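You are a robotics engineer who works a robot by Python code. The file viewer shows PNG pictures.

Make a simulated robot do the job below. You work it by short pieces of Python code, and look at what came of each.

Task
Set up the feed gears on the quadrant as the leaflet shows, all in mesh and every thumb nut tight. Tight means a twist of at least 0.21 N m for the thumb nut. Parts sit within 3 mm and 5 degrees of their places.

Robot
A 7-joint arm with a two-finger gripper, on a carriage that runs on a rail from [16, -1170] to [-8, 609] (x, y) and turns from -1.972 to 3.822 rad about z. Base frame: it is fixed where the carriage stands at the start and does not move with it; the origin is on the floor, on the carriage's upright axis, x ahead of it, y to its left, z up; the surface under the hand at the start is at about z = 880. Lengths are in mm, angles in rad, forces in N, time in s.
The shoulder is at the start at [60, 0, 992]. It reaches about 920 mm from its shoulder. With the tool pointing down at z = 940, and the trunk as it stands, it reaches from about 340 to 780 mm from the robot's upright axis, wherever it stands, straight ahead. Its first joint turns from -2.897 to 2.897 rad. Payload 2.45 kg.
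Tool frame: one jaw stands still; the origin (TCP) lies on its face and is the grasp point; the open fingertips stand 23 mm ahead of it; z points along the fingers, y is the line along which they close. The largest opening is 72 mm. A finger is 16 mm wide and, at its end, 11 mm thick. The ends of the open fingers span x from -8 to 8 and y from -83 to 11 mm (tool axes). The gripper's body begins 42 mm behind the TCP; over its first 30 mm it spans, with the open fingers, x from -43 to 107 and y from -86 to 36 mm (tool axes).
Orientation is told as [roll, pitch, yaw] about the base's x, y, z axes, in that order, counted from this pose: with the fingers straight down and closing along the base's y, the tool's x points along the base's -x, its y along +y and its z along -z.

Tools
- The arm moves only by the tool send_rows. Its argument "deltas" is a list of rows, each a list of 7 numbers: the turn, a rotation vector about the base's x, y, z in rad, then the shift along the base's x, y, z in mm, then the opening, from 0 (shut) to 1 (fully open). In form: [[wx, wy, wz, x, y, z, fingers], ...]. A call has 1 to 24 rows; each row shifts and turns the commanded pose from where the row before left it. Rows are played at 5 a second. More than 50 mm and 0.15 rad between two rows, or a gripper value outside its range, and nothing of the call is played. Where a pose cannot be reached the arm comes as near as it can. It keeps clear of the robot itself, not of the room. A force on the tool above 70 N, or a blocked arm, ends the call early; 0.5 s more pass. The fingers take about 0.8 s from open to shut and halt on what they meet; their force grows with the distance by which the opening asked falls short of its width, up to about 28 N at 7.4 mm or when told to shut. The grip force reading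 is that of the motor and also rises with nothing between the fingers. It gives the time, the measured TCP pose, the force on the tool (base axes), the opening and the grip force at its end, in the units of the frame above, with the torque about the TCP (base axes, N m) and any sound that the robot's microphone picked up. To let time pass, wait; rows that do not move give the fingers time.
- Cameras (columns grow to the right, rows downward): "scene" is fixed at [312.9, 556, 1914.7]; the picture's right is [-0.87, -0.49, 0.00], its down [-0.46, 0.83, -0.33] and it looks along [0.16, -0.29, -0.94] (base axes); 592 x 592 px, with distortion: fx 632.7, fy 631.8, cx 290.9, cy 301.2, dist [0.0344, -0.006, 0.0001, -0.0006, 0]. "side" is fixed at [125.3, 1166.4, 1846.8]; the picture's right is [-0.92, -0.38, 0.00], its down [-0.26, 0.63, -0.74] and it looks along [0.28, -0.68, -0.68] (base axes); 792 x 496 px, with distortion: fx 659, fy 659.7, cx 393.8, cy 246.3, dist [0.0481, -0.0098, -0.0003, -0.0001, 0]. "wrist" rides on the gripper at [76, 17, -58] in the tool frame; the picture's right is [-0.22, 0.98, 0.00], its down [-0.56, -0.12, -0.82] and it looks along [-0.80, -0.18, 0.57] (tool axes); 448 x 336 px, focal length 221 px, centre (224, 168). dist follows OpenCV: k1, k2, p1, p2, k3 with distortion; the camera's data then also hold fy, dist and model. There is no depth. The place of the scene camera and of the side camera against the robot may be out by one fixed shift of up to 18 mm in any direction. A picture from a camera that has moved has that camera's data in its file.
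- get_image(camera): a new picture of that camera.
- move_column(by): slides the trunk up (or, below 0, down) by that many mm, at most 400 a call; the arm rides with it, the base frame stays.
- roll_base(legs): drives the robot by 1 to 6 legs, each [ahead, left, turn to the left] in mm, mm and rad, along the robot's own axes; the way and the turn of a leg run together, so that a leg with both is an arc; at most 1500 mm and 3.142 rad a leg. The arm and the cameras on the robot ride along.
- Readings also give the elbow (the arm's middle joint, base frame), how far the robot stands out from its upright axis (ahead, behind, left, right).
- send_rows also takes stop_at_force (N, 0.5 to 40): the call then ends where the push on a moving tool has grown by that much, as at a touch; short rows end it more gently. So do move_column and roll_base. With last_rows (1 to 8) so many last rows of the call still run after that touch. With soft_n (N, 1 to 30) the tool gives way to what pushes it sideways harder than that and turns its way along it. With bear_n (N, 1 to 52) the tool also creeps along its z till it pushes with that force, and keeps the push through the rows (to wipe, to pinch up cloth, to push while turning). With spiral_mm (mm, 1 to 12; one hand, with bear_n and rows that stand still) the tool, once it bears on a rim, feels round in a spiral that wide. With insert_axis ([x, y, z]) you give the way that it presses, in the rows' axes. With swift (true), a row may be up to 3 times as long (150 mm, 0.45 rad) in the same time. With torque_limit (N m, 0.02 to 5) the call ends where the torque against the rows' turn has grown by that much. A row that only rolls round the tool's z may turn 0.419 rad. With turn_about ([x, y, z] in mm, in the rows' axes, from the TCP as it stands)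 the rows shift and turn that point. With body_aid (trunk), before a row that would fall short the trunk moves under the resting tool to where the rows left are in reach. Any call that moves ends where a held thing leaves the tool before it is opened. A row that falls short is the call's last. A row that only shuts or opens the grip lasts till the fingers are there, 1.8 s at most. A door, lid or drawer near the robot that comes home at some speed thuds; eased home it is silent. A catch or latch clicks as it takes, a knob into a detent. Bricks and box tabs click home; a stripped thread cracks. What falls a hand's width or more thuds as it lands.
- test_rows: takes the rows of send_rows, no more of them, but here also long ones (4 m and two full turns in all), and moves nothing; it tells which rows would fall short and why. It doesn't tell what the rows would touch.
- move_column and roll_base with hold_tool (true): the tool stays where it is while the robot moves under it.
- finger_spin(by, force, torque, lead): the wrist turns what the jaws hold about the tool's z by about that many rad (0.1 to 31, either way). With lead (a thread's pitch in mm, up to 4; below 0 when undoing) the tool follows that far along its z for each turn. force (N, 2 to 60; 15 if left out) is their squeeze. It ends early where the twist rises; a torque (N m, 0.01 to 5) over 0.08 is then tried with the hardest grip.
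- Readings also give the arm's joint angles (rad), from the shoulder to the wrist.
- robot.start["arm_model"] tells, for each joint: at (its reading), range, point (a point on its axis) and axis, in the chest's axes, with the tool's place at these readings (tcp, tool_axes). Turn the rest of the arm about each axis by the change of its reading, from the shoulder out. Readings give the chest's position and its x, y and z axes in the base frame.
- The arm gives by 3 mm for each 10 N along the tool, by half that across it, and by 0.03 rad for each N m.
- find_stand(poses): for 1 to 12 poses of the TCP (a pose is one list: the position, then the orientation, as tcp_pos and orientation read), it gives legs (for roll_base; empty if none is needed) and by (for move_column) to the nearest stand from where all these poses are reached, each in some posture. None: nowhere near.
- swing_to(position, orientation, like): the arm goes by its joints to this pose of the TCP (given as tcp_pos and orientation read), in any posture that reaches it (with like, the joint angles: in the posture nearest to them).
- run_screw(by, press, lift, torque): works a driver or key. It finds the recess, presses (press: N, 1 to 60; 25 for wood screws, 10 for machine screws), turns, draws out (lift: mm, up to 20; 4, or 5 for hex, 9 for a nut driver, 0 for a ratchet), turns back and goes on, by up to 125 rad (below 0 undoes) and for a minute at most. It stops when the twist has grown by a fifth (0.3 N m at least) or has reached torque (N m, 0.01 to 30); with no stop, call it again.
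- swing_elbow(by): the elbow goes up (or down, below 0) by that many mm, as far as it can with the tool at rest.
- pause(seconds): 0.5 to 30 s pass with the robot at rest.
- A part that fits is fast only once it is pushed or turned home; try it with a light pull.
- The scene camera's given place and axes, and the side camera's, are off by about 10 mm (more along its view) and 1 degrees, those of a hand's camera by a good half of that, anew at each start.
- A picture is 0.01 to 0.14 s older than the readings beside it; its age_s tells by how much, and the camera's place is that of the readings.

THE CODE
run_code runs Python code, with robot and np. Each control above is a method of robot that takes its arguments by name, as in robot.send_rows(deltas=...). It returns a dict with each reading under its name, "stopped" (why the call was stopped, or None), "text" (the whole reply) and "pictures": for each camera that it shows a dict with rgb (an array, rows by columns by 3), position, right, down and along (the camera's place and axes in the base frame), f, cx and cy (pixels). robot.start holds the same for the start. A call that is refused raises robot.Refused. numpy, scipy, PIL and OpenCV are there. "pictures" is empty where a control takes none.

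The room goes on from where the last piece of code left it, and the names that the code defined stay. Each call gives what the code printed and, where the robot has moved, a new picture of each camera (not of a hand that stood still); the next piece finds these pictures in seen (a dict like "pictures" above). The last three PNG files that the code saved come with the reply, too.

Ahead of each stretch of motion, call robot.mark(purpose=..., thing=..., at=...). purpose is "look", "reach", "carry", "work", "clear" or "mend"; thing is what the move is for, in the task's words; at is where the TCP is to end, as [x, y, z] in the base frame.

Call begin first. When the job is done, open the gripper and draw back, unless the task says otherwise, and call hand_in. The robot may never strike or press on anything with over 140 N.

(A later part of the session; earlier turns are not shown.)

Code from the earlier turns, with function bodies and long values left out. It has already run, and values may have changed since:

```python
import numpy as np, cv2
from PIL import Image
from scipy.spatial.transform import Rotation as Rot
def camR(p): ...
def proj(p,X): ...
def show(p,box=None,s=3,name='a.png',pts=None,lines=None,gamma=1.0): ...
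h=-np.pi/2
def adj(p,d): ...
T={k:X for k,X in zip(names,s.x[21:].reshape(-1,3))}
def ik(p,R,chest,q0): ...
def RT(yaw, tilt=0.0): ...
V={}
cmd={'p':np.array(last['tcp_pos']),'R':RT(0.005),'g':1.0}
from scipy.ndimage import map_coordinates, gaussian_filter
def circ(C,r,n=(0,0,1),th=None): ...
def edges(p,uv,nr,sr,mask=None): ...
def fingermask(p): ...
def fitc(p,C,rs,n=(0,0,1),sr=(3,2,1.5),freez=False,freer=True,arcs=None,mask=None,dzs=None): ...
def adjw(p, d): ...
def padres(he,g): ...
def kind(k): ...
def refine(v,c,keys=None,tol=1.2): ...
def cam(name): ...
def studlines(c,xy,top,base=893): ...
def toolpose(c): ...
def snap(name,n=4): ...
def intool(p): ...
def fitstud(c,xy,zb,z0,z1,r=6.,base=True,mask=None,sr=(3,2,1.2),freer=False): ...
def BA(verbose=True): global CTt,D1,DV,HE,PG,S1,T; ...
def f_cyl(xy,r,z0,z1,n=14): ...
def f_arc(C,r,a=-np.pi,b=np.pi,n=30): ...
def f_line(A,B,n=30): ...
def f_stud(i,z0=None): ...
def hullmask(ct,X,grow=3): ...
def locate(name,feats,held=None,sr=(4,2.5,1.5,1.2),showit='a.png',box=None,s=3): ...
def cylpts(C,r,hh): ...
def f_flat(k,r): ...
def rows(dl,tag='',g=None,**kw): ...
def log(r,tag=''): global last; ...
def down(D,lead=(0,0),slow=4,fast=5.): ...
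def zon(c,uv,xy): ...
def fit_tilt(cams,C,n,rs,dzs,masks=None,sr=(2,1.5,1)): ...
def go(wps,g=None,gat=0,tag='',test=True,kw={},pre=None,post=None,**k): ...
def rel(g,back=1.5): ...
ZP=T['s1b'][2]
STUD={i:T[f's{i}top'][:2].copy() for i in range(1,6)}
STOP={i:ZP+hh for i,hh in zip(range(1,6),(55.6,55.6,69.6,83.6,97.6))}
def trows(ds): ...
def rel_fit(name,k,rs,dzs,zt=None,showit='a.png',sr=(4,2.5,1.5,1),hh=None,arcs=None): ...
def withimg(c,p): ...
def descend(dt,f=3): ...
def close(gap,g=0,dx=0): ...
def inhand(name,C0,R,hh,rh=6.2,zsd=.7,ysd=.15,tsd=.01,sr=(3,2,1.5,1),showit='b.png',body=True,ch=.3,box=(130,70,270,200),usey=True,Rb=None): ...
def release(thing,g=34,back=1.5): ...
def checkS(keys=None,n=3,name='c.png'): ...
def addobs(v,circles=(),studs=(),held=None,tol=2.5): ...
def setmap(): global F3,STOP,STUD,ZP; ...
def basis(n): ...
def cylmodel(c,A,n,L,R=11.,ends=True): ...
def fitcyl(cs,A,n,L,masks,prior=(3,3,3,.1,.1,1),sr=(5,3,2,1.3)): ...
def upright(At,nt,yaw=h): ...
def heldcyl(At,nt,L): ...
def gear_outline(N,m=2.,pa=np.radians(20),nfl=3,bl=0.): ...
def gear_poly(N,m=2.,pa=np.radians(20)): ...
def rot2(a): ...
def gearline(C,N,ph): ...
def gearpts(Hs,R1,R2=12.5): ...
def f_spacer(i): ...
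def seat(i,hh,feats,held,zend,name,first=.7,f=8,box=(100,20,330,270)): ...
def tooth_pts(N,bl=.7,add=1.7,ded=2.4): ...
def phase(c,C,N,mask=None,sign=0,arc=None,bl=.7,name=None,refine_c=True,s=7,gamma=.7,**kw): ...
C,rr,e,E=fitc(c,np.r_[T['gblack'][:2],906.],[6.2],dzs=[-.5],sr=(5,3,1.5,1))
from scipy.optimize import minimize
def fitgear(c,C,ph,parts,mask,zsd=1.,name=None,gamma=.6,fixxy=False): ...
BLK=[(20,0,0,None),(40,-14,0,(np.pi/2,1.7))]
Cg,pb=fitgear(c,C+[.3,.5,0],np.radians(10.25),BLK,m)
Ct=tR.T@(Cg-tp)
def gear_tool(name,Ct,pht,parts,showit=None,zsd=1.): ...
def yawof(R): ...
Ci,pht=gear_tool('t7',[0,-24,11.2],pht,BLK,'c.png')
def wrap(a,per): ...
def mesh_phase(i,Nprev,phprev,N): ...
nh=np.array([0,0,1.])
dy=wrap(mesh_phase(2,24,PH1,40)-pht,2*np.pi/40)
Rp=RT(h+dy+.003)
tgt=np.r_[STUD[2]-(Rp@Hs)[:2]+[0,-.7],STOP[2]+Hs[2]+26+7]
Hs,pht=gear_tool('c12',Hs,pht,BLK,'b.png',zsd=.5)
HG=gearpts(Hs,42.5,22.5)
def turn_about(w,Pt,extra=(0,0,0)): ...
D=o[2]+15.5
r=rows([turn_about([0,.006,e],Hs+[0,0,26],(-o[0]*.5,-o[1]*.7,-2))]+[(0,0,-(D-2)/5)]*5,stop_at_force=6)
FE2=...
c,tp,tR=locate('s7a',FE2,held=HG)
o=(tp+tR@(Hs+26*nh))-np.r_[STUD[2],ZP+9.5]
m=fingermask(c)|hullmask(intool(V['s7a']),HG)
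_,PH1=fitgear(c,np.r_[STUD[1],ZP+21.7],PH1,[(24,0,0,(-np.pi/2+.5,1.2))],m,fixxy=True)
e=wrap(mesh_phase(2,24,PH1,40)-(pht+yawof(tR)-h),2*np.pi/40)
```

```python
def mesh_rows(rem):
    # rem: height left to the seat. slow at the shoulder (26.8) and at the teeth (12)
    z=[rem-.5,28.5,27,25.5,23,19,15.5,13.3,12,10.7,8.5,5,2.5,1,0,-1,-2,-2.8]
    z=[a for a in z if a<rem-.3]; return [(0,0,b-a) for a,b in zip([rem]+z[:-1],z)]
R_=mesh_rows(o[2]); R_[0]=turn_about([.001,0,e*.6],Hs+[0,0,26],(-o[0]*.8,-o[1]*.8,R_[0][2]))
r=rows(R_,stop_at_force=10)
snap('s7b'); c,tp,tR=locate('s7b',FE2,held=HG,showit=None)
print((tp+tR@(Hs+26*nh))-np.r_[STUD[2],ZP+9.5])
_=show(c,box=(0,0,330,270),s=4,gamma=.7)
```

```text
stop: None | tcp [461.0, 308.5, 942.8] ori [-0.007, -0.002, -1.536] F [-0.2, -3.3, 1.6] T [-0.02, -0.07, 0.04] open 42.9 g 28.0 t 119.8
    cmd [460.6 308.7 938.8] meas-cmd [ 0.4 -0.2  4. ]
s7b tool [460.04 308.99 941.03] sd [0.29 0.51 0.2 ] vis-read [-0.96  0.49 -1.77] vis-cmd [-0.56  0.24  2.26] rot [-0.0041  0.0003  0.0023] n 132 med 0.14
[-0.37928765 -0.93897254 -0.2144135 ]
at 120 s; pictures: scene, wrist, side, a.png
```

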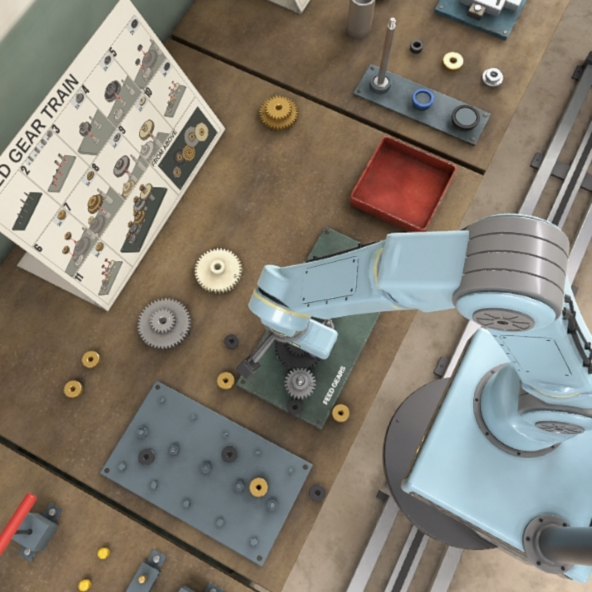

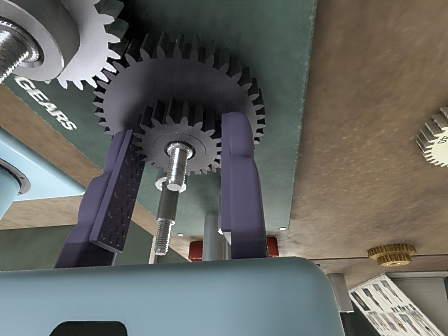

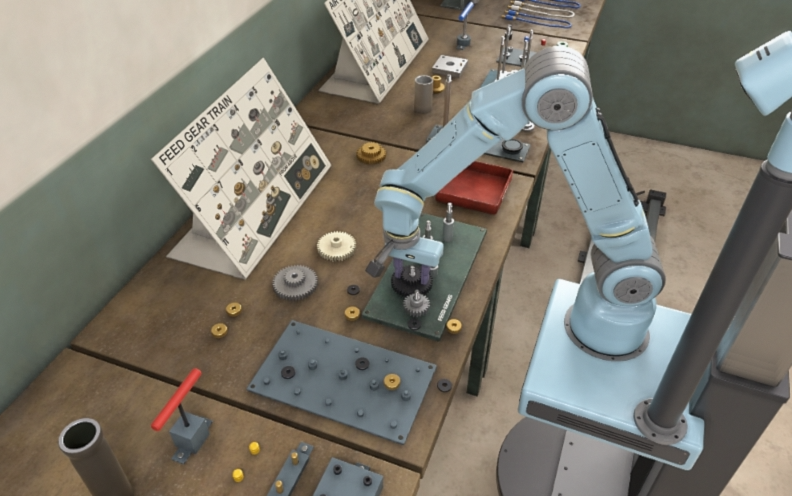

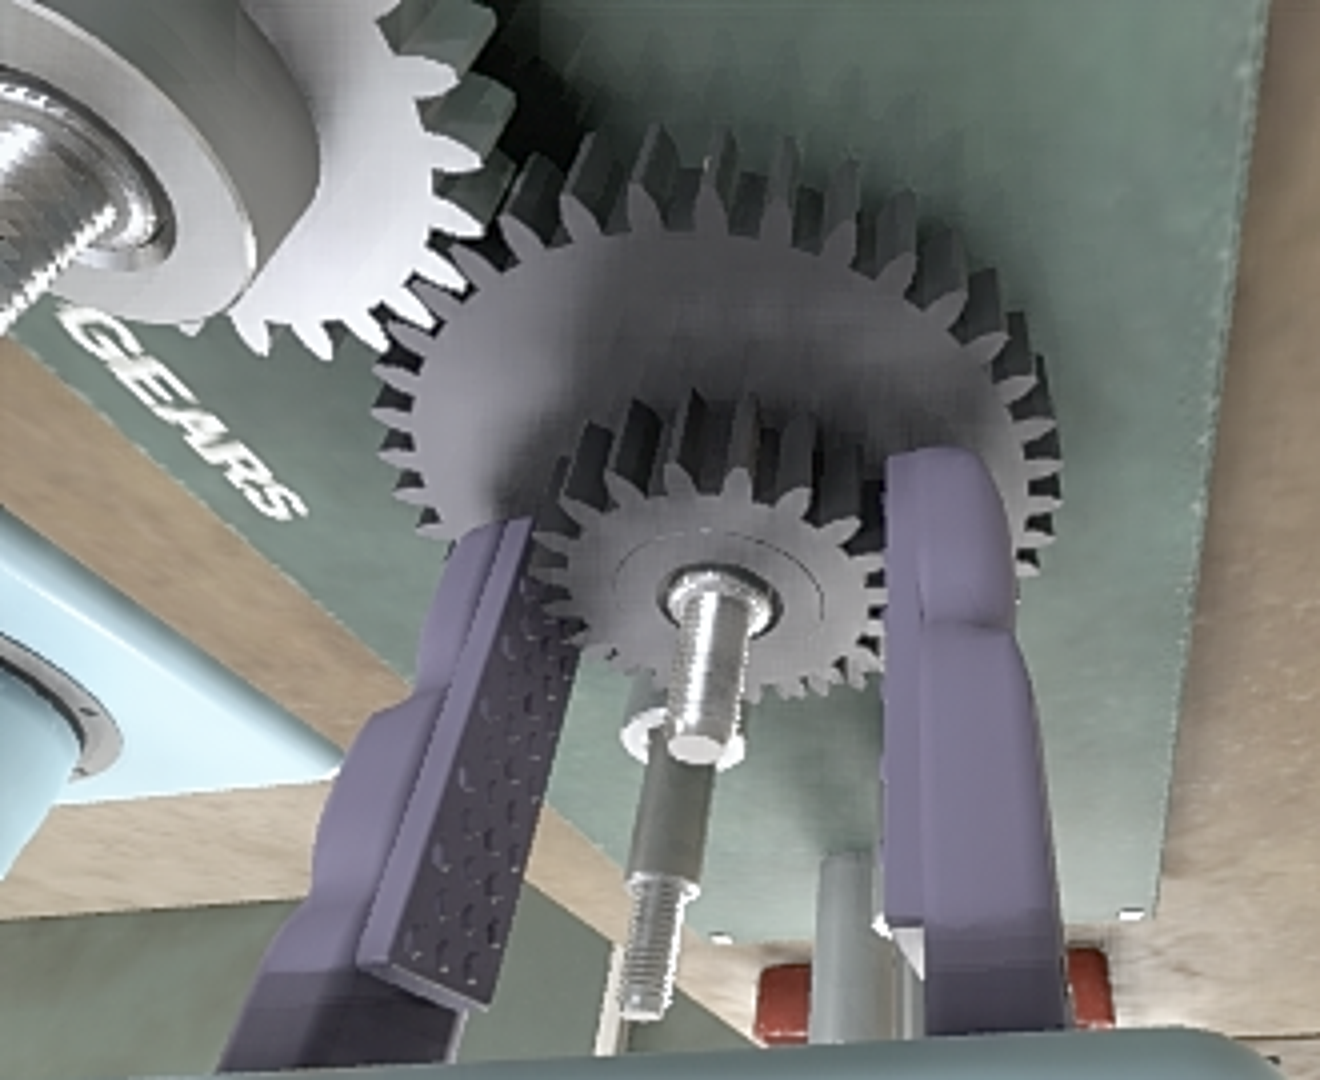

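```python
def release2(thing,g,up=2.5,back=1.5):
    d=cmd['R'][:,1]*back
    robot.mark(purpose='clear',thing=thing,at=(cmd['p']+d+[0,0,up+1]).round(1).tolist())
    return rows([[0,0,0,0,0,up,g/72],[0,0,0,d[0],d[1],1,g/72]])
r=release2('black gear',51,up=2)
PB=pht+yawof(tR)-h
Rw=RT(h+.24)
G=np.r_[T['wB'][:2]+(Rw@[0,15.5,0])[:2]+[.3,-.6],ZP+23.6]
robot.mark(purpose='reach',thing='first washer',at=G.round(1).tolist())
r=go([(np.r_[cmd['p'][:2],1000],None),(G+[2,-3,80],Rw),(G+[0,0,22],None)],blend=22,v=28,g=38,gat=4)
snap('h9')
FW=[f_flat('q2',4.1),f_flat('q1',4.1),f_flat('nutD',14),f_flat('nutC',14),f_flat('wA',13),f_flat('wA',4.2)]
c,tp,tR=locate('h9',FW+[f_flat('wB',12.6),f_flat('wB',4.3)],showit=None)
C,rr,e,E=fitc(c,T['wB'],[12.6,4.3],mask=fingermask(c)); print(C,rr,e,tR.T@(C-tp))
_=show(c,gamma=.7,pts=E,lines=[proj(c,circ(np.r_[C[:2],ZP],13))],box=(80,20,340,270),s=4.5)
```

```text
stop: None | tcp [462.8, 307.7, 942.5] ori [-0.007, -0.001, -1.539] F [-0.3, 0.1, -0.6] T [0.01, -0.02, 0.0] open 50.8 g 0.0 t 120.7
    cmd [462.1 308.8 941.8] meas-cmd [ 0.7 -1.1  0.7]
 stop: None | tcp [413.6, 402.7, 938.5] ori [0.004, -0.002, -1.333] F [-0.7, -1.3, 0.4] T [-0.01, 0.03, 0.0] open 37.6 g 0.1 t 123.0
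    cmd [413.5 402.4 939.7] meas-cmd [ 0.1  0.3 -1.2]
    q [-0.466, 0.375, 0.063, 2.119, -0.237, 0.75, 1.702] trunk [-475.0, 115.0]
h9 tool [412.16 404.66 939.1 ] sd [0.16 0.13 0.13] vis-read [-1.44  1.96  0.6 ] vis-cmd [-1.35  2.22 -0.59] rot [-0.0008 -0.0035 -0.0008] n 291 med 0.25
[398.16041634 399.28694428 898.53419014] [12.9295953   4.41249348] 0.22475032023183997 [ -1.83925538 -15.00984392  40.5161164 ]
at 123 s; pictures: scene, wrist, side, a.png
```

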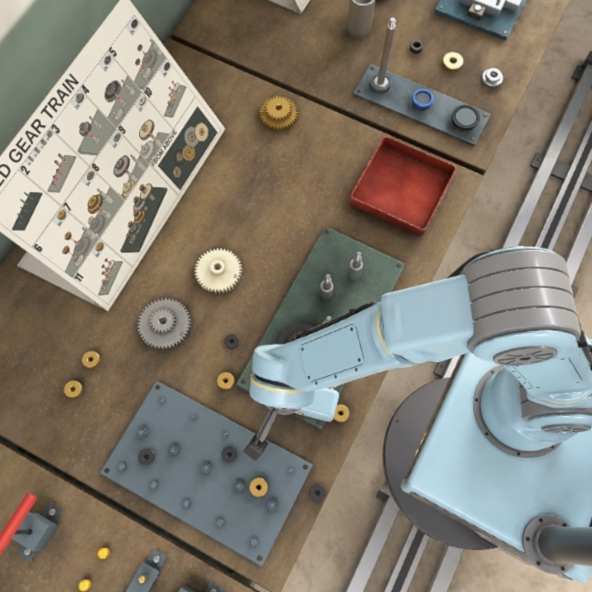

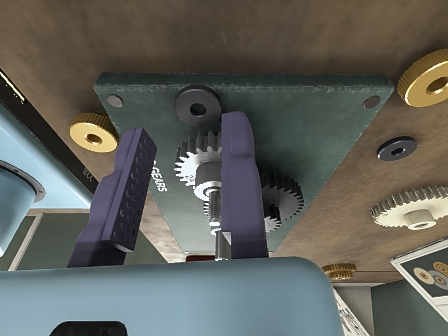

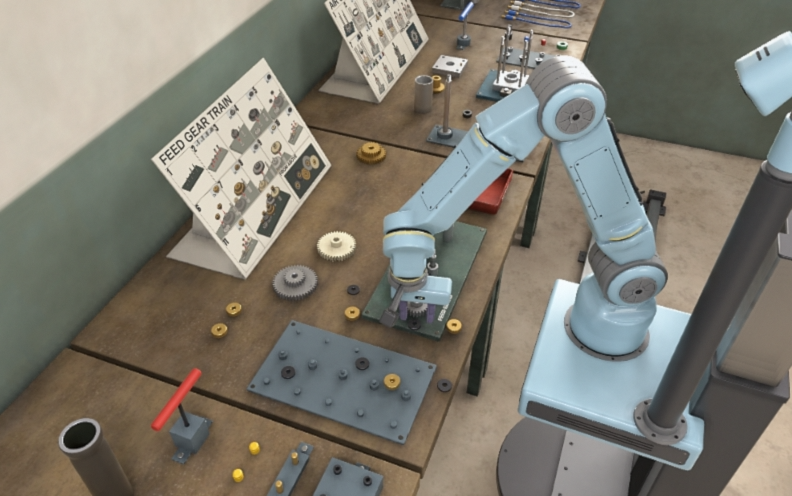

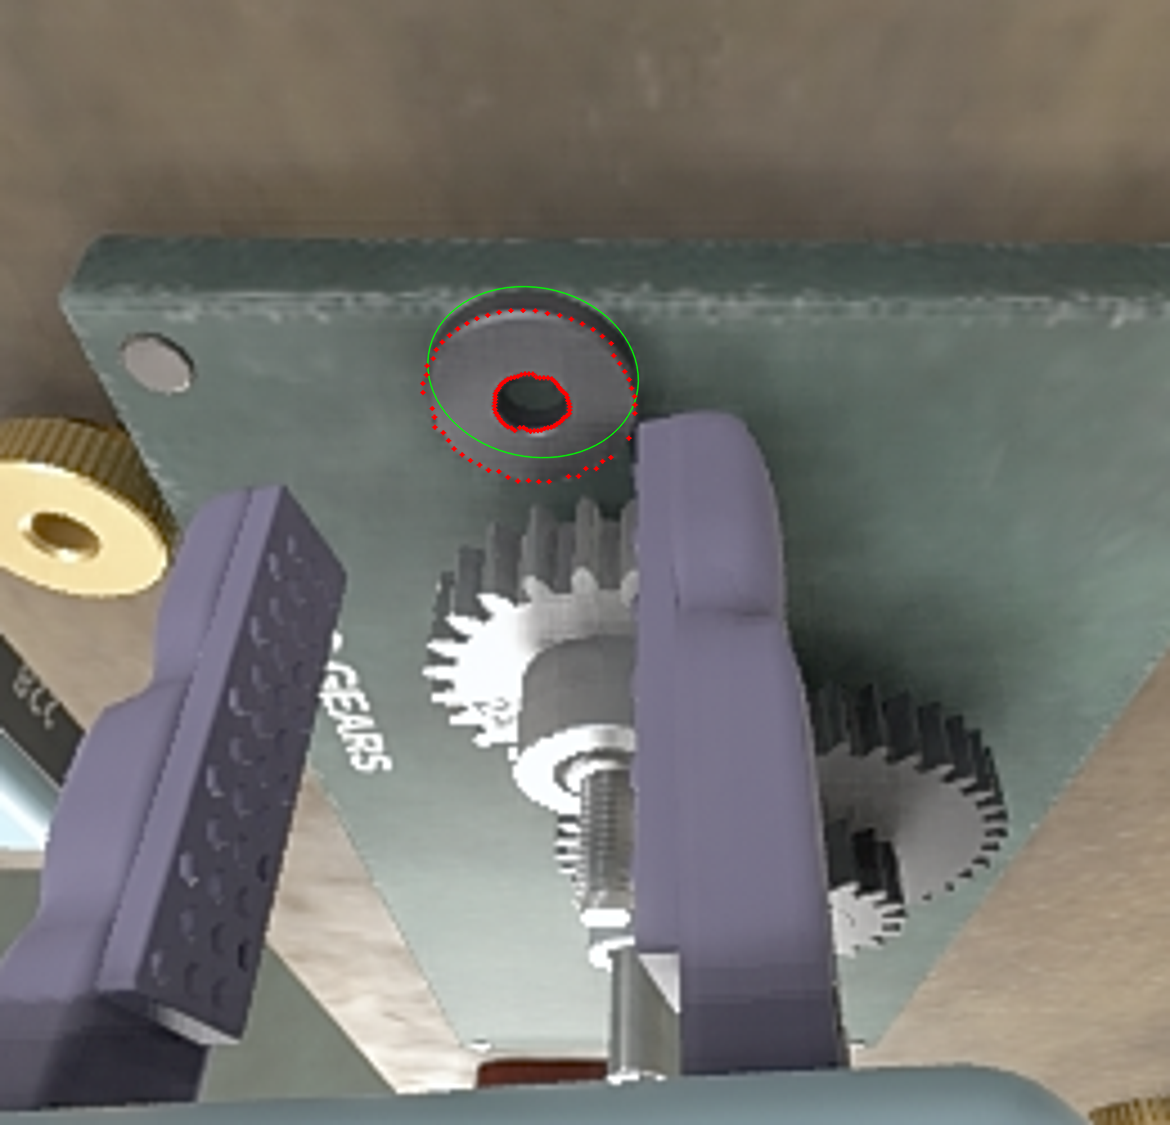

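```python
def touch_down(dt,f=2.5):
    """dt[2]: way left until the tips meet the surface"""
    D=dt[2]-2.5;n=max(1,int(np.ceil((D-2)/5)));st=(D-2)/n
    return rows(trows([(dt[0],dt[1],st)]+[(0,0,st)]*(n-1)+[(0,0,2)]+[(0,0,.9)]*6),stop_at_force=f)
def pick_washer(nm,Ct):
    r=touch_down((Ct[0]*.8,Ct[1]+15.2,Ct[2]+4.5-22.6)); 
    snap(nm+'t'); Ci,ni=inhand(nm+'t',[0,-15.2,18.1],13,4.5,rh=4.3,usey=False,zsd=.4,sr=(5,3,2,1.5,1),showit='c.png')
    assert r['stopped'] and abs(Ci[0])<2.5 and -19<Ci[1]<-12.5
    r=rows(trows([(0,Ci[1]+13.0,-.4),(0,0,0),(0,0,0)]),g=0); assert 23<r['opening']<27
    snap(nm+'g'); return inhand(nm+'g',Ci+[0,0,.3],13,4.5,rh=4.3,zsd=.4)
Hs,nh=pick_washer('w1',tR.T@(C-tp))
```

```text
stop: stopped in row 10: the force on the tool changed by as much as was asked; the commanded pose now lies on the r | tcp [415.4, 401.1, 917.2] ori [0.004, 0.0, -1.333] F [0.6, 0.4, 0.2] T [-0.02, 0.03, -0.01] open 37.6 g 0.0 t 125.5
    cmd [414.  401.1 917.2] meas-cmd [1.4 0.  0. ]
in hand [  0.46 -15.29  18.12] [-0.001 -0.     1.   ] dr [ 0.2  -0.03] med 0.15 98
 stop: None | tcp [412.0, 400.1, 919.6] ori [0.004, -0.002, -1.333] F [-0.3, 0.0, 0.9] T [-0.01, 0.01, -0.01] open 24.8 g 27.9 t 126.1
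    ['mean force: [0.03, 0.36, 0.21]']
    cmd [411.8 400.5 917.6] meas-cmd [ 0.2 -0.4  2. ]
in hand [  0.73 -12.53  18.44] [-0.001 -0.     1.   ] dr [ 0.19 -0.06] med 0.15 99
at 126 s; pictures: scene, wrist, side, c.png, b.png
```

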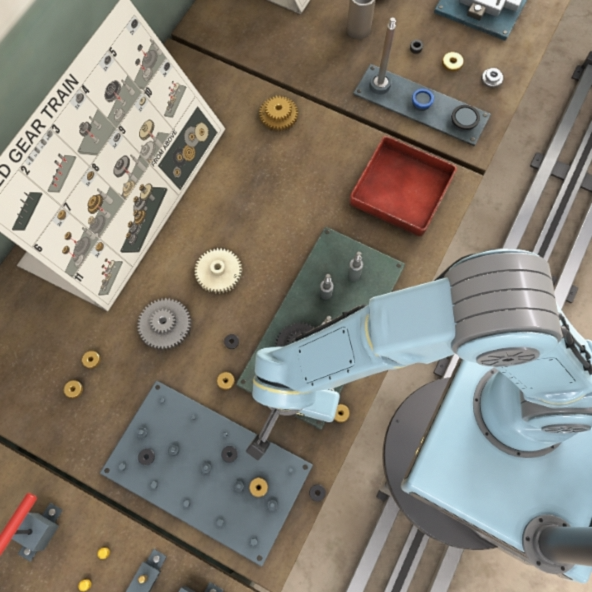

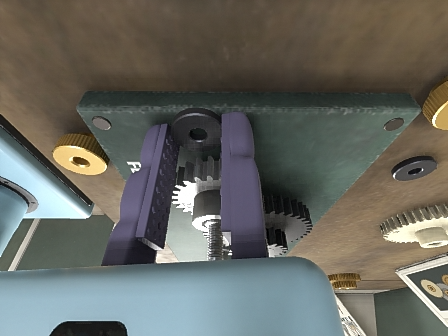

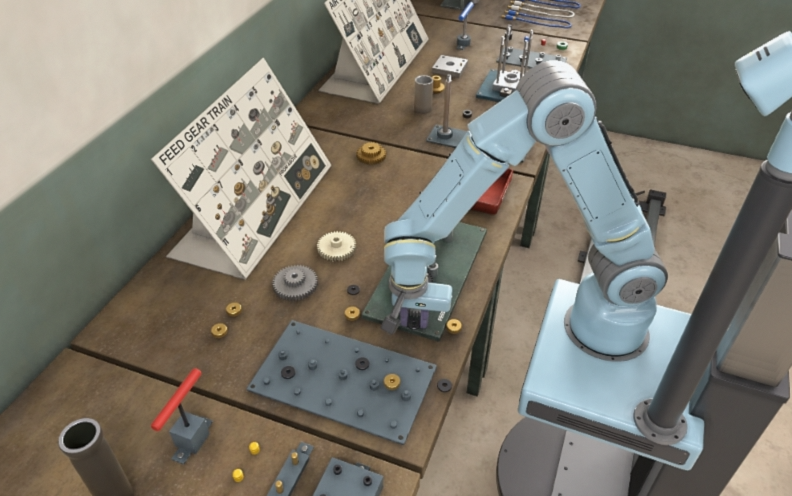

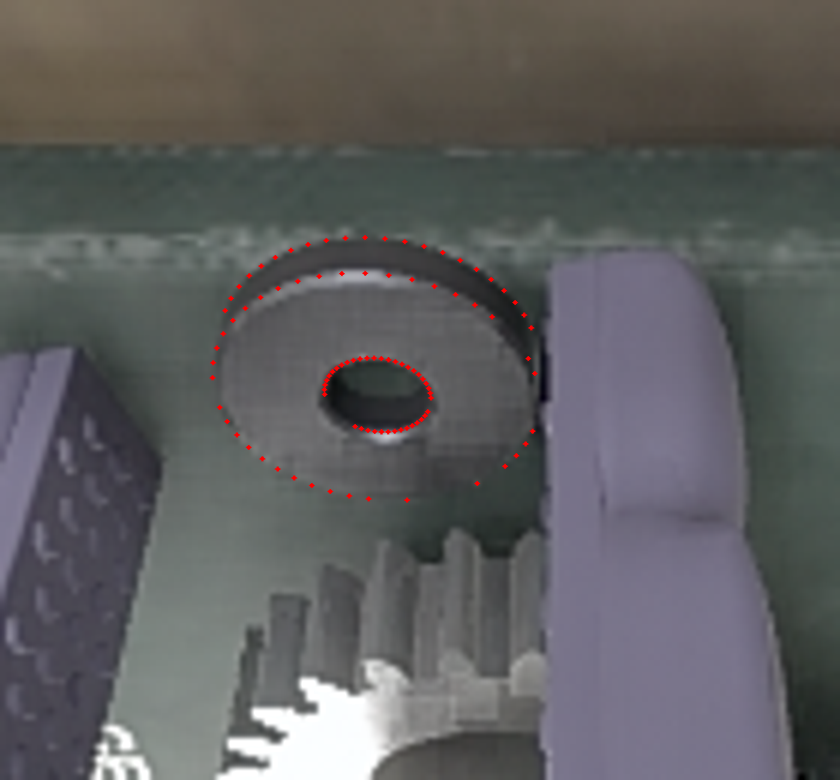

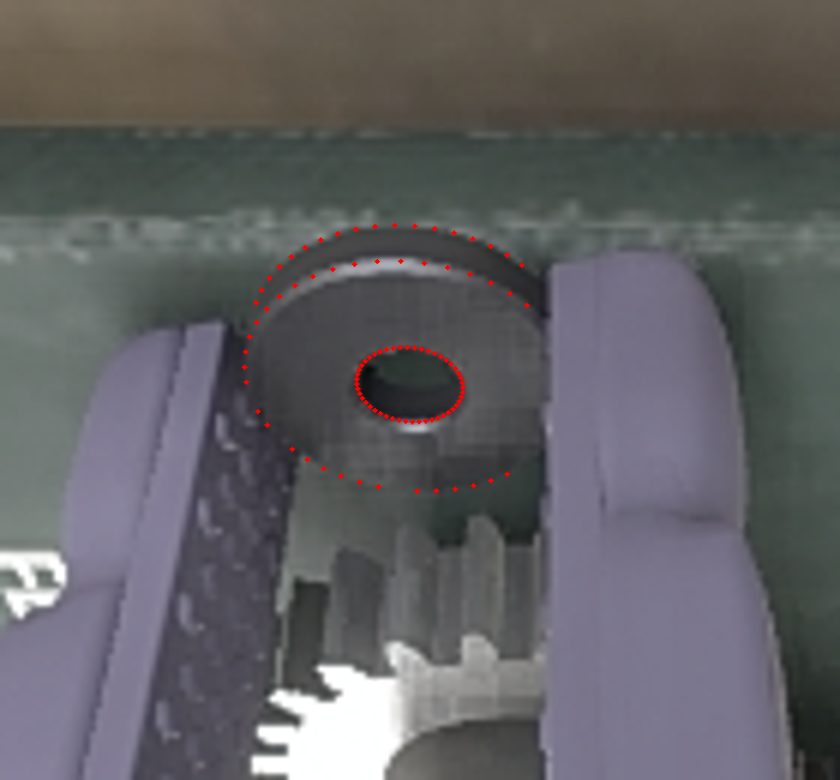

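```python
ex=cmd['R'][:,0]
tgt=np.r_[STUD[1]-(Rw@Hs)[:2]+[.5,-.8],STOP[1]+Hs[2]+4.5+5]
robot.mark(purpose='carry',thing='first washer',at=[tgt[0],tgt[1],ZP+36.3+Hs[2]+4.5])
p0=cmd['p'].copy()
r=go([(p0+ex*11+[0,0,2.5]+[0,0,22],None),(np.r_[(p0+ex*9)[:2],tgt[2]+20],None),(tgt+[0,0,20],None),(tgt,None)],blend=18,v=24,post=1,pre=[[0,0,0,*(ex*4+[0,0,1.5]),0],[0,0,0,*(ex*6+[0,0,1.]),0]])
snap('c13'); Hs,nh=inhand('c13',Hs,13,4.5,rh=4.3,zsd=.3)
def f_hub(i): 
    z=STOP[i]-20.1; return [f_arc([*STUD[i],z-.3],12.4,-1.5,1.5,24)]
def f_tip(i): return [f_arc([*STUD[i],STOP[i]],3.05,n=24)]
HW=cylpts(Hs,13,4.5)
FS1=f_hub(1)+f_tip(2)+f_stud(4,ZP+48)+[f_flat('nutD',14),f_flat('nutD',4.3),f_flat('q2',4.1),f_flat('wA',13),f_flat('wA',4.2),f_cyl(STUD[1],4,STOP[1]-17,STOP[1]-3,8)]
c,tp,tR=locate('c13',FS1,held=HW)
print((tp+tR@(Hs+4.5*nh))-np.r_[STUD[1],STOP[1]])
```

```text
stop: None | tcp [420.5, 365.7, 976.9] ori [0.004, 0.0, -1.333] F [-0.8, 0.8, -0.6] T [0.01, 0.0, -0.01] open 24.2 g 28.0 t 128.8
    cmd [420.5 364.9 977.6] meas-cmd [ 0.   0.8 -0.7]
    q [-0.4, 0.288, 0.031, 2.11, -0.241, 0.862, 1.55] trunk [-476.0, 114.0]
in hand [  0.77 -12.34  18.28] [ 0.001 -0.     1.   ] dr [-0.1   0.05] med 0.27 79
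c13 tool [419.26 366.06 976.34] sd [0.21 0.17 0.13] vis-read [-1.24  0.36 -0.56] vis-cmd [-1.2   1.15 -1.28] rot [-0.0001 -0.0037  0.0005] n 184 med 0.18
[-0.44124367  0.42818123  3.83547077]
at 129 s; pictures: scene, wrist, side, b.png, a.png
```

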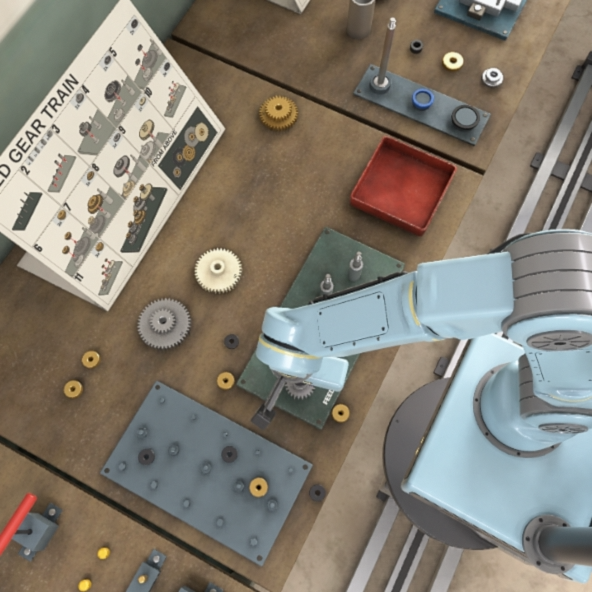

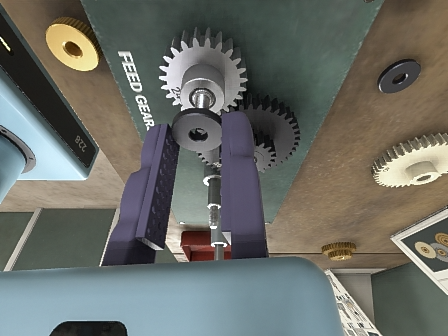

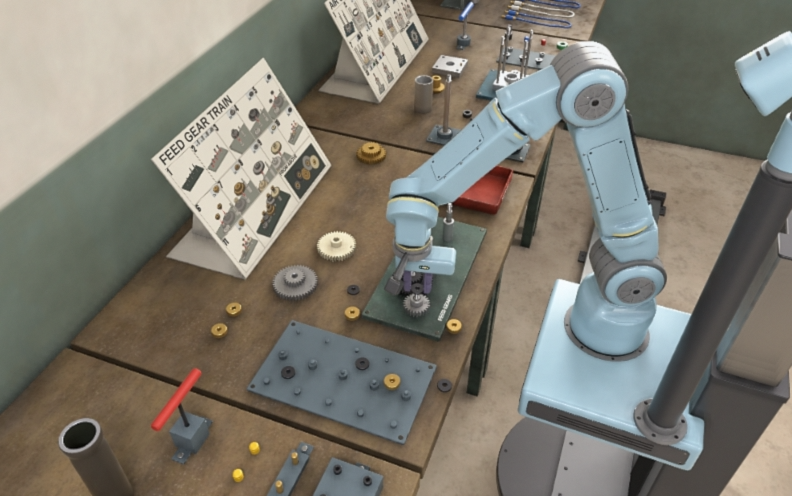

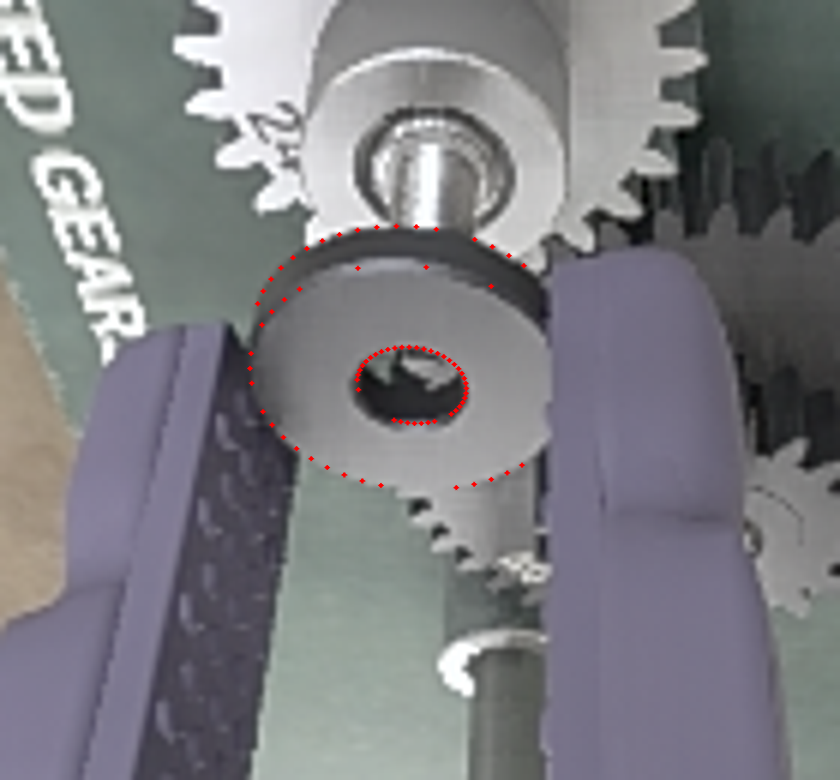

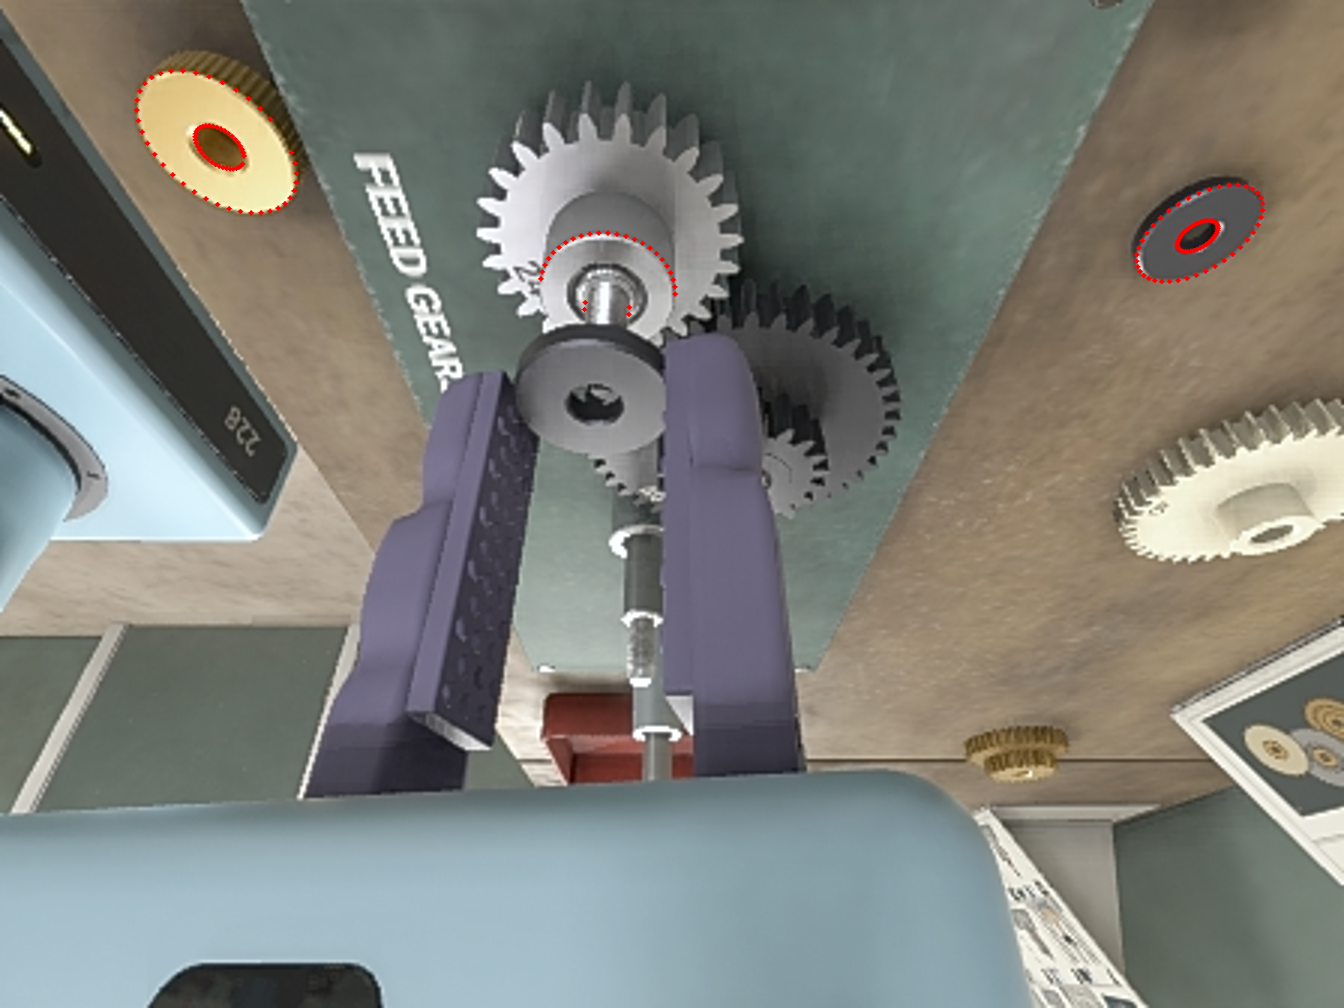

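```python
def washer_down(o,k=.7):
    z=[o[2]-1,1,0,-1,-2.2,-4,-7,-11,-15,-17.5,-18.5,-19.5,-20.5,-21.5,-22.3]
    z=[z[0]]+[a for a in z[1:] if a<z[0]-.3]
    R_=[(0,0,b-a) for a,b in zip([o[2]]+z[:-1],z)];R_[0]=(-o[0]*k,-o[1]*k,R_[0][2]); return rows(R_,stop_at_force=5)
o=(tp+tR@(Hs+4.5*nh))-np.r_[STUD[1],STOP[1]]
r=washer_down(o)
snap('w1p'); c,tp,tR=locate('w1p',FS1[1:-1],held=HW,showit=None)
Hs,nh=inhand('w1p',Hs,13,4.5,rh=4.3,zsd=.5,tsd=.05,showit=None)
print((tp+tR@(Hs+4.5*nh))-np.r_[STUD[1],STOP[1]]); _=show(c,box=(120,40,300,220),s=5,gamma=.7)
```

```text
stop: stopped in row 15: the force on the tool changed by as much as was asked; the commanded pose now lies on the r | tcp [419.8, 364.5, 954.6] ori [0.004, -0.002, -1.333] F [0.5, 0.9, 0.1] T [0.01, -0.03, -0.01] open 24.2 g 27.2 t 132.3
    cmd [420.8 364.6 954.6] meas-cmd [-1.  -0.1  0. ]
w1p tool [419.53 365.35 954.31] sd [0.23 0.15 0.13] vis-read [-0.27  0.85 -0.29] vis-cmd [-1.25  0.74 -0.29] rot [-0.001  -0.0042  0.    ] n 185 med 0.2
in hand [  1.01 -12.25  18.21] [-0.016 -0.     1.   ] dr [ 0.04 -0.07] med 0.26 87
[ -0.12147668  -0.10976576 -18.13465069]
at 132 s; pictures: scene, wrist, side, a.png
```

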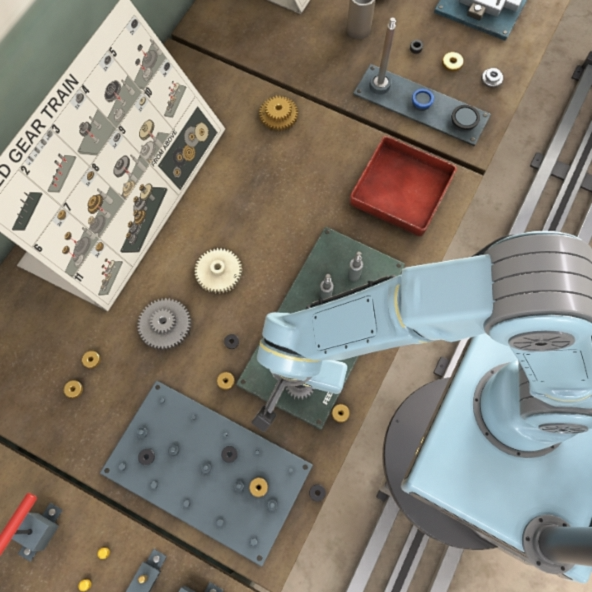

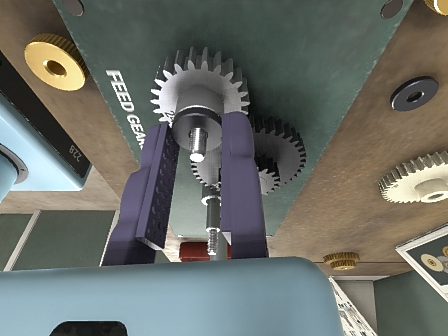

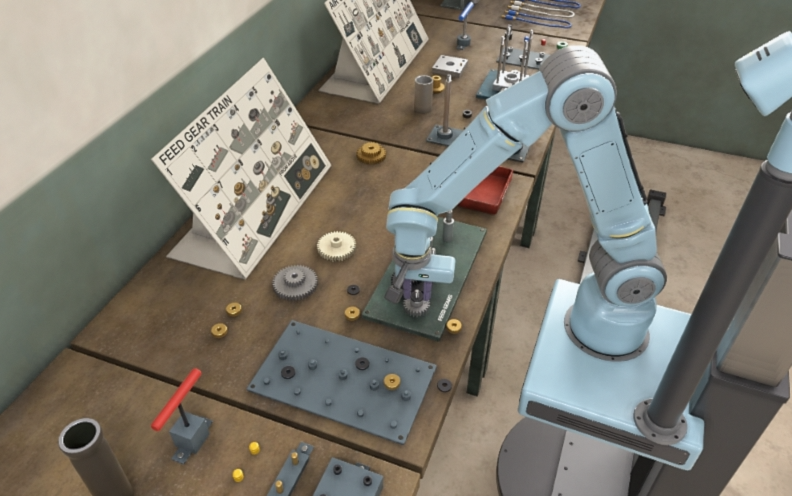

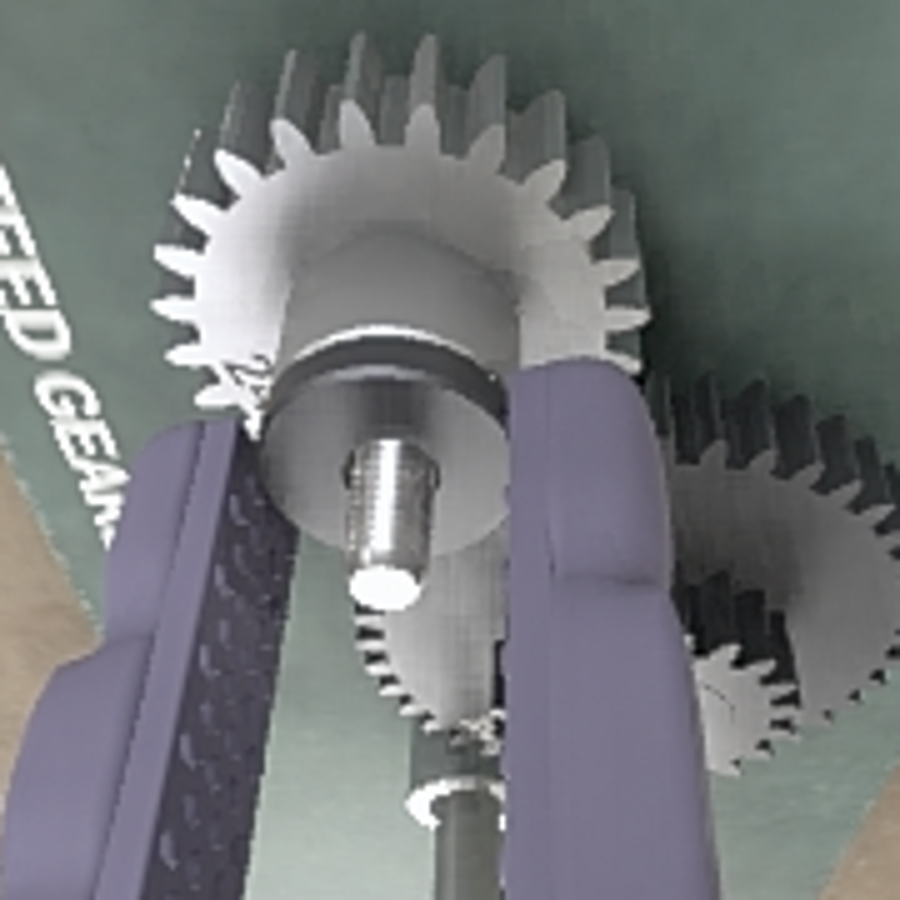

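```python
r=release2('first washer',38,up=.5)
Rw=RT(-.5)
G=np.r_[T['wE'][:2]+(Rw@[0,15.3,0])[:2]+[.5,-.8],880+23.3]
robot.mark(purpose='reach',thing='second washer',at=G.round(1).tolist())
r=go([(cmd['p']+[0,0,36],None),(G+[8,-10,65],Rw),(G+[0,0,23],None)],blend=22,v=32)
def see_flat(nm,k,rs,dzs=None,hh=4.5,showit='a.png',feats=None):
    p=snap(nm)
    if feats: c,tp,tR=locate(nm,feats,showit=None)
    else:
        c=cam(nm);tp,tR=toolpose(c);d=np.array([0,0,(p['tcp'][2]-.6+p['cp'][2]-.7+tp[2])/3-tp[2]]);c=adj(c,np.r_[d,0,0,0]);tp=tp+d
    C,rr,e,E=fitc(c,T[k],rs,dzs=dzs,mask=fingermask(p),sr=(5,3,2,1.2),freer=False); Ct=tR.T@(C-tp); print(k,C.round(2),'map',T[k].round(1),'e',round(e,2),len(E),'tool',Ct.round(2))
    if showit: show(c,gamma=.7,pts=E,lines=[proj(c,circ(C-[0,0,hh],rs[0]))],box=(110,20,320,210),s=4,name=showit)
    return Ct,e,len(E)
Ct,e,n=see_flat('h10','wE',[12.9,4.3])
```

```text
stop: None | tcp [421.9, 365.2, 956.3] ori [0.003, -0.002, -1.333] F [-0.9, 0.5, -0.2] T [0.01, -0.01, 0.01] open 38.2 g 0.0 t 133.3
    cmd [422.2 365.  956.1] meas-cmd [-0.3  0.2  0.2]
 stop: None | tcp [312.5, 511.3, 926.9] ori [0.003, -0.002, -0.503] F [0.3, 0.3, -0.3] T [-0.02, -0.02, 0.03] open 38.2 g 0.0 t 136.2
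    cmd [311.  512.  926.3] meas-cmd [ 1.5 -0.7  0.6]
    q [-0.679, 0.396, 0.246, 2.152, -0.351, 0.707, 1.37] trunk [-476.0, 114.0]
wE [302.71 498.53 885.11] map [303.2 499.4 885.1] e 0.23 115 tool [  2.85 -15.06  40.88]
at 136 s; pictures: scene, wrist, side, a.png
```

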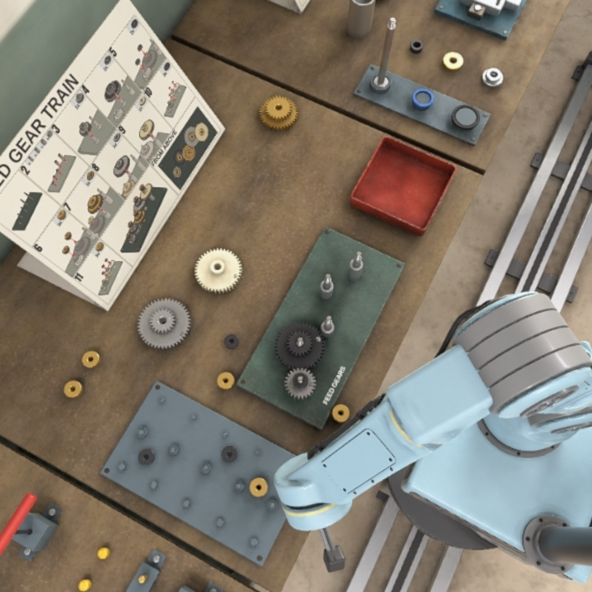

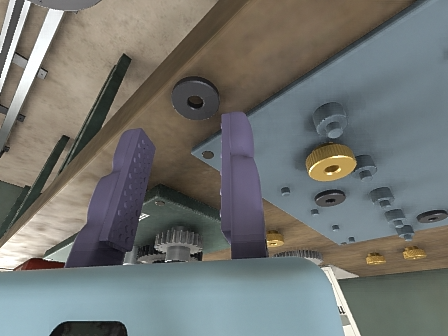

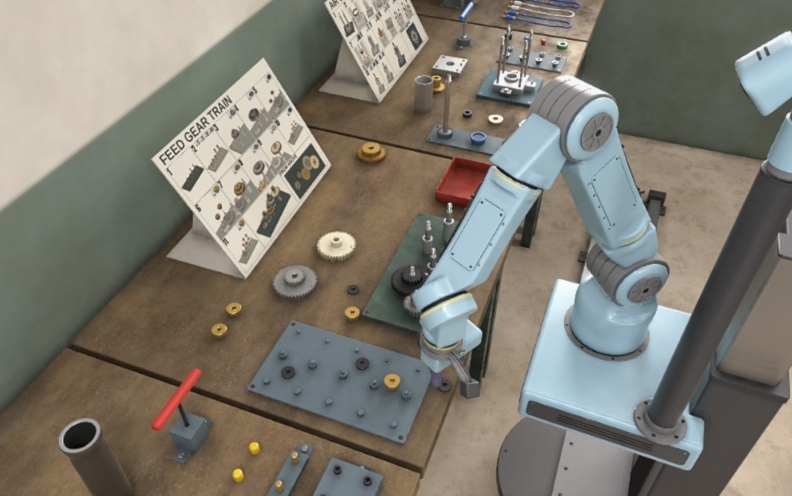

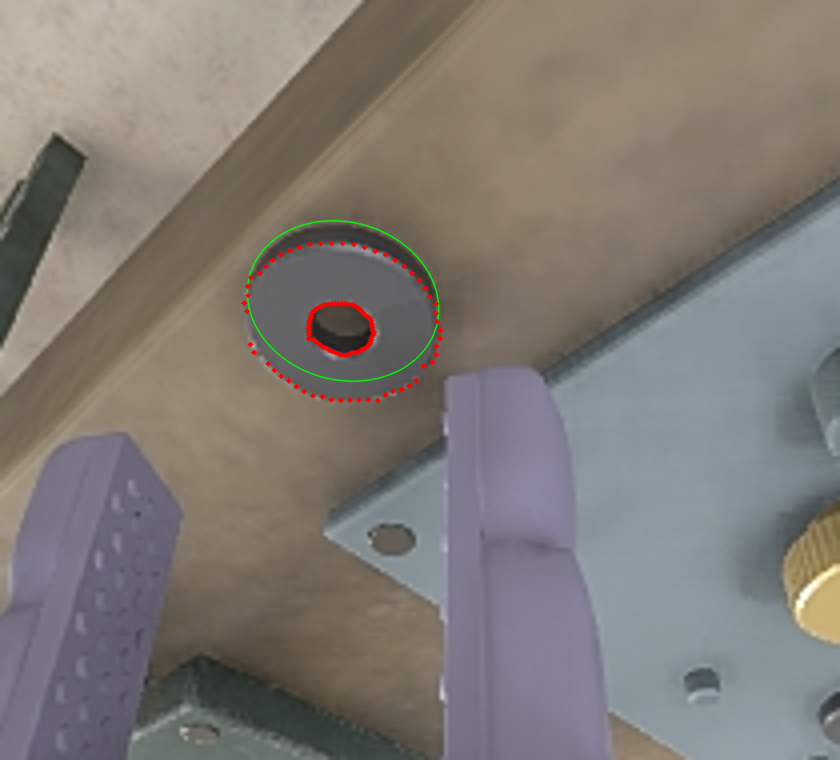

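```python
Hs,nh=pick_washer('w2',Ct)
Rw=RT(h)
tgt=np.r_[STUD[2]-(Rw@Hs)[:2]+[.3,-.8],STOP[2]+Hs[2]+4.5+5.5]
robot.mark(purpose='carry',thing='second washer',at=[tgt[0],tgt[1],STOP[2]-18.5+Hs[2]+4.5])
r=go([(cmd['p']+[2,-4,100],None),(tgt+[0,0,28],Rw),(tgt,None)],blend=24,v=30,post=1)
snap('c14'); Hs,nh=inhand('c14',Hs,13,4.5,rh=4.3,zsd=.3,showit=None)
def f_gear(i,N,z,ph,arc=(np.pi/2,1.5)):
    P,Nn=tooth_pts(N,.55);R=rot2(ph);p=P@R.T;n=Nn@R.T;ok=np.abs(wrap(np.arctan2(p[:,1],p[:,0])-arc[0],2*np.pi))<arc[1];ok&=np.arange(len(p))%2==0
    return [lambda c:(np.c_[p[ok]+STUD[i],np.full(ok.sum(),z)],np.c_[-n[ok,1],n[ok,0],np.zeros(ok.sum())])]
HW=cylpts(Hs,13,4.5)
FS2=f_tip(1)+f_tip(3)+f_spacer(4)+f_stud(4,ZP+48)+[f_flat('q3',4),f_flat('q4',4),f_cyl(STUD[2],4,STOP[2]-17,STOP[2]-3,8),f_arc([*STUD[2],STOP[2]-20.1],7.2,-1.4,1.4,16)]
c,tp,tR=locate('c14',FS2,held=HW)
o=(tp+tR@(Hs+4.5*nh))-np.r_[STUD[2],STOP[2]];print(o)
_,PB=fitgear(c,np.r_[STUD[2],ZP+35.7],PB,BLK,fingermask(c)|hullmask(intool(V['c14']),HW))
```

```text
stop: stopped in row 10: the force on the tool changed by as much as was asked; the commanded pose now lies on the r | tcp [309.5, 513.9, 904.0] ori [0.002, -0.002, -0.503] F [0.0, 1.4, 0.6] T [-0.02, 0.0, 0.02] open 38.2 g 0.1 t 138.7
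    cmd [309.1 513.3 904. ] meas-cmd [0.4 0.6 0. ]
in hand [ -2.07 -16.04  18.09] [-0.002 -0.     1.   ] dr [ 0.16 -0.07] med 0.21 110
 stop: None | tcp [308.6, 510.1, 904.4] ori [0.003, -0.002, -0.503] F [0.5, 0.3, 0.0] T [-0.02, -0.01, -0.02] open 25.0 g 28.1 t 139.3
    ['mean force: [0.13, -0.53, -0.2]']
    cmd [307.6 510.6 904.4] meas-cmd [ 1.  -0.5  0. ]
in hand [ -2.01 -12.65  18.37] [-0.002 -0.     1.   ] dr [ 0.17 -0.06] med 0.16 93
 stop: None | tcp [452.1, 308.6, 976.9] ori [-0.001, 0.0, -1.572] F [0.4, 1.1, -0.5] T [0.02, -0.02, 0.02] open 25.0 g 28.1 t 142.7
    cmd [451.6 309.1 978. ] meas-cmd [ 0.5 -0.5 -1.1]
    q [-0.332, 0.309, -0.077, 2.075, -0.197, 0.885, 1.578] trunk [-476.0, 114.0]
in hand [ -2.15 -12.61  18.45] [-0.001  0.     1.   ] dr [ 0.12 -0.05] med 0.16 83
c14 tool [450.74 309.96 976.64] sd [0.17 0.11 0.19] vis-read [-1.36  1.36 -0.26] vis-cmd [-0.82  0.84 -1.41] rot [ 0.0014 -0.0008 -0.0016] n 148 med 0.19
[-0.46525881 -0.05477283  3.99325968]
gear [438.55 307.43 929.41] moved [-0.06 -0.47 -0.37] phase 11.06 score 0.742
at 143 s; pictures: scene, wrist, side, c.png, b.png, a.png
```

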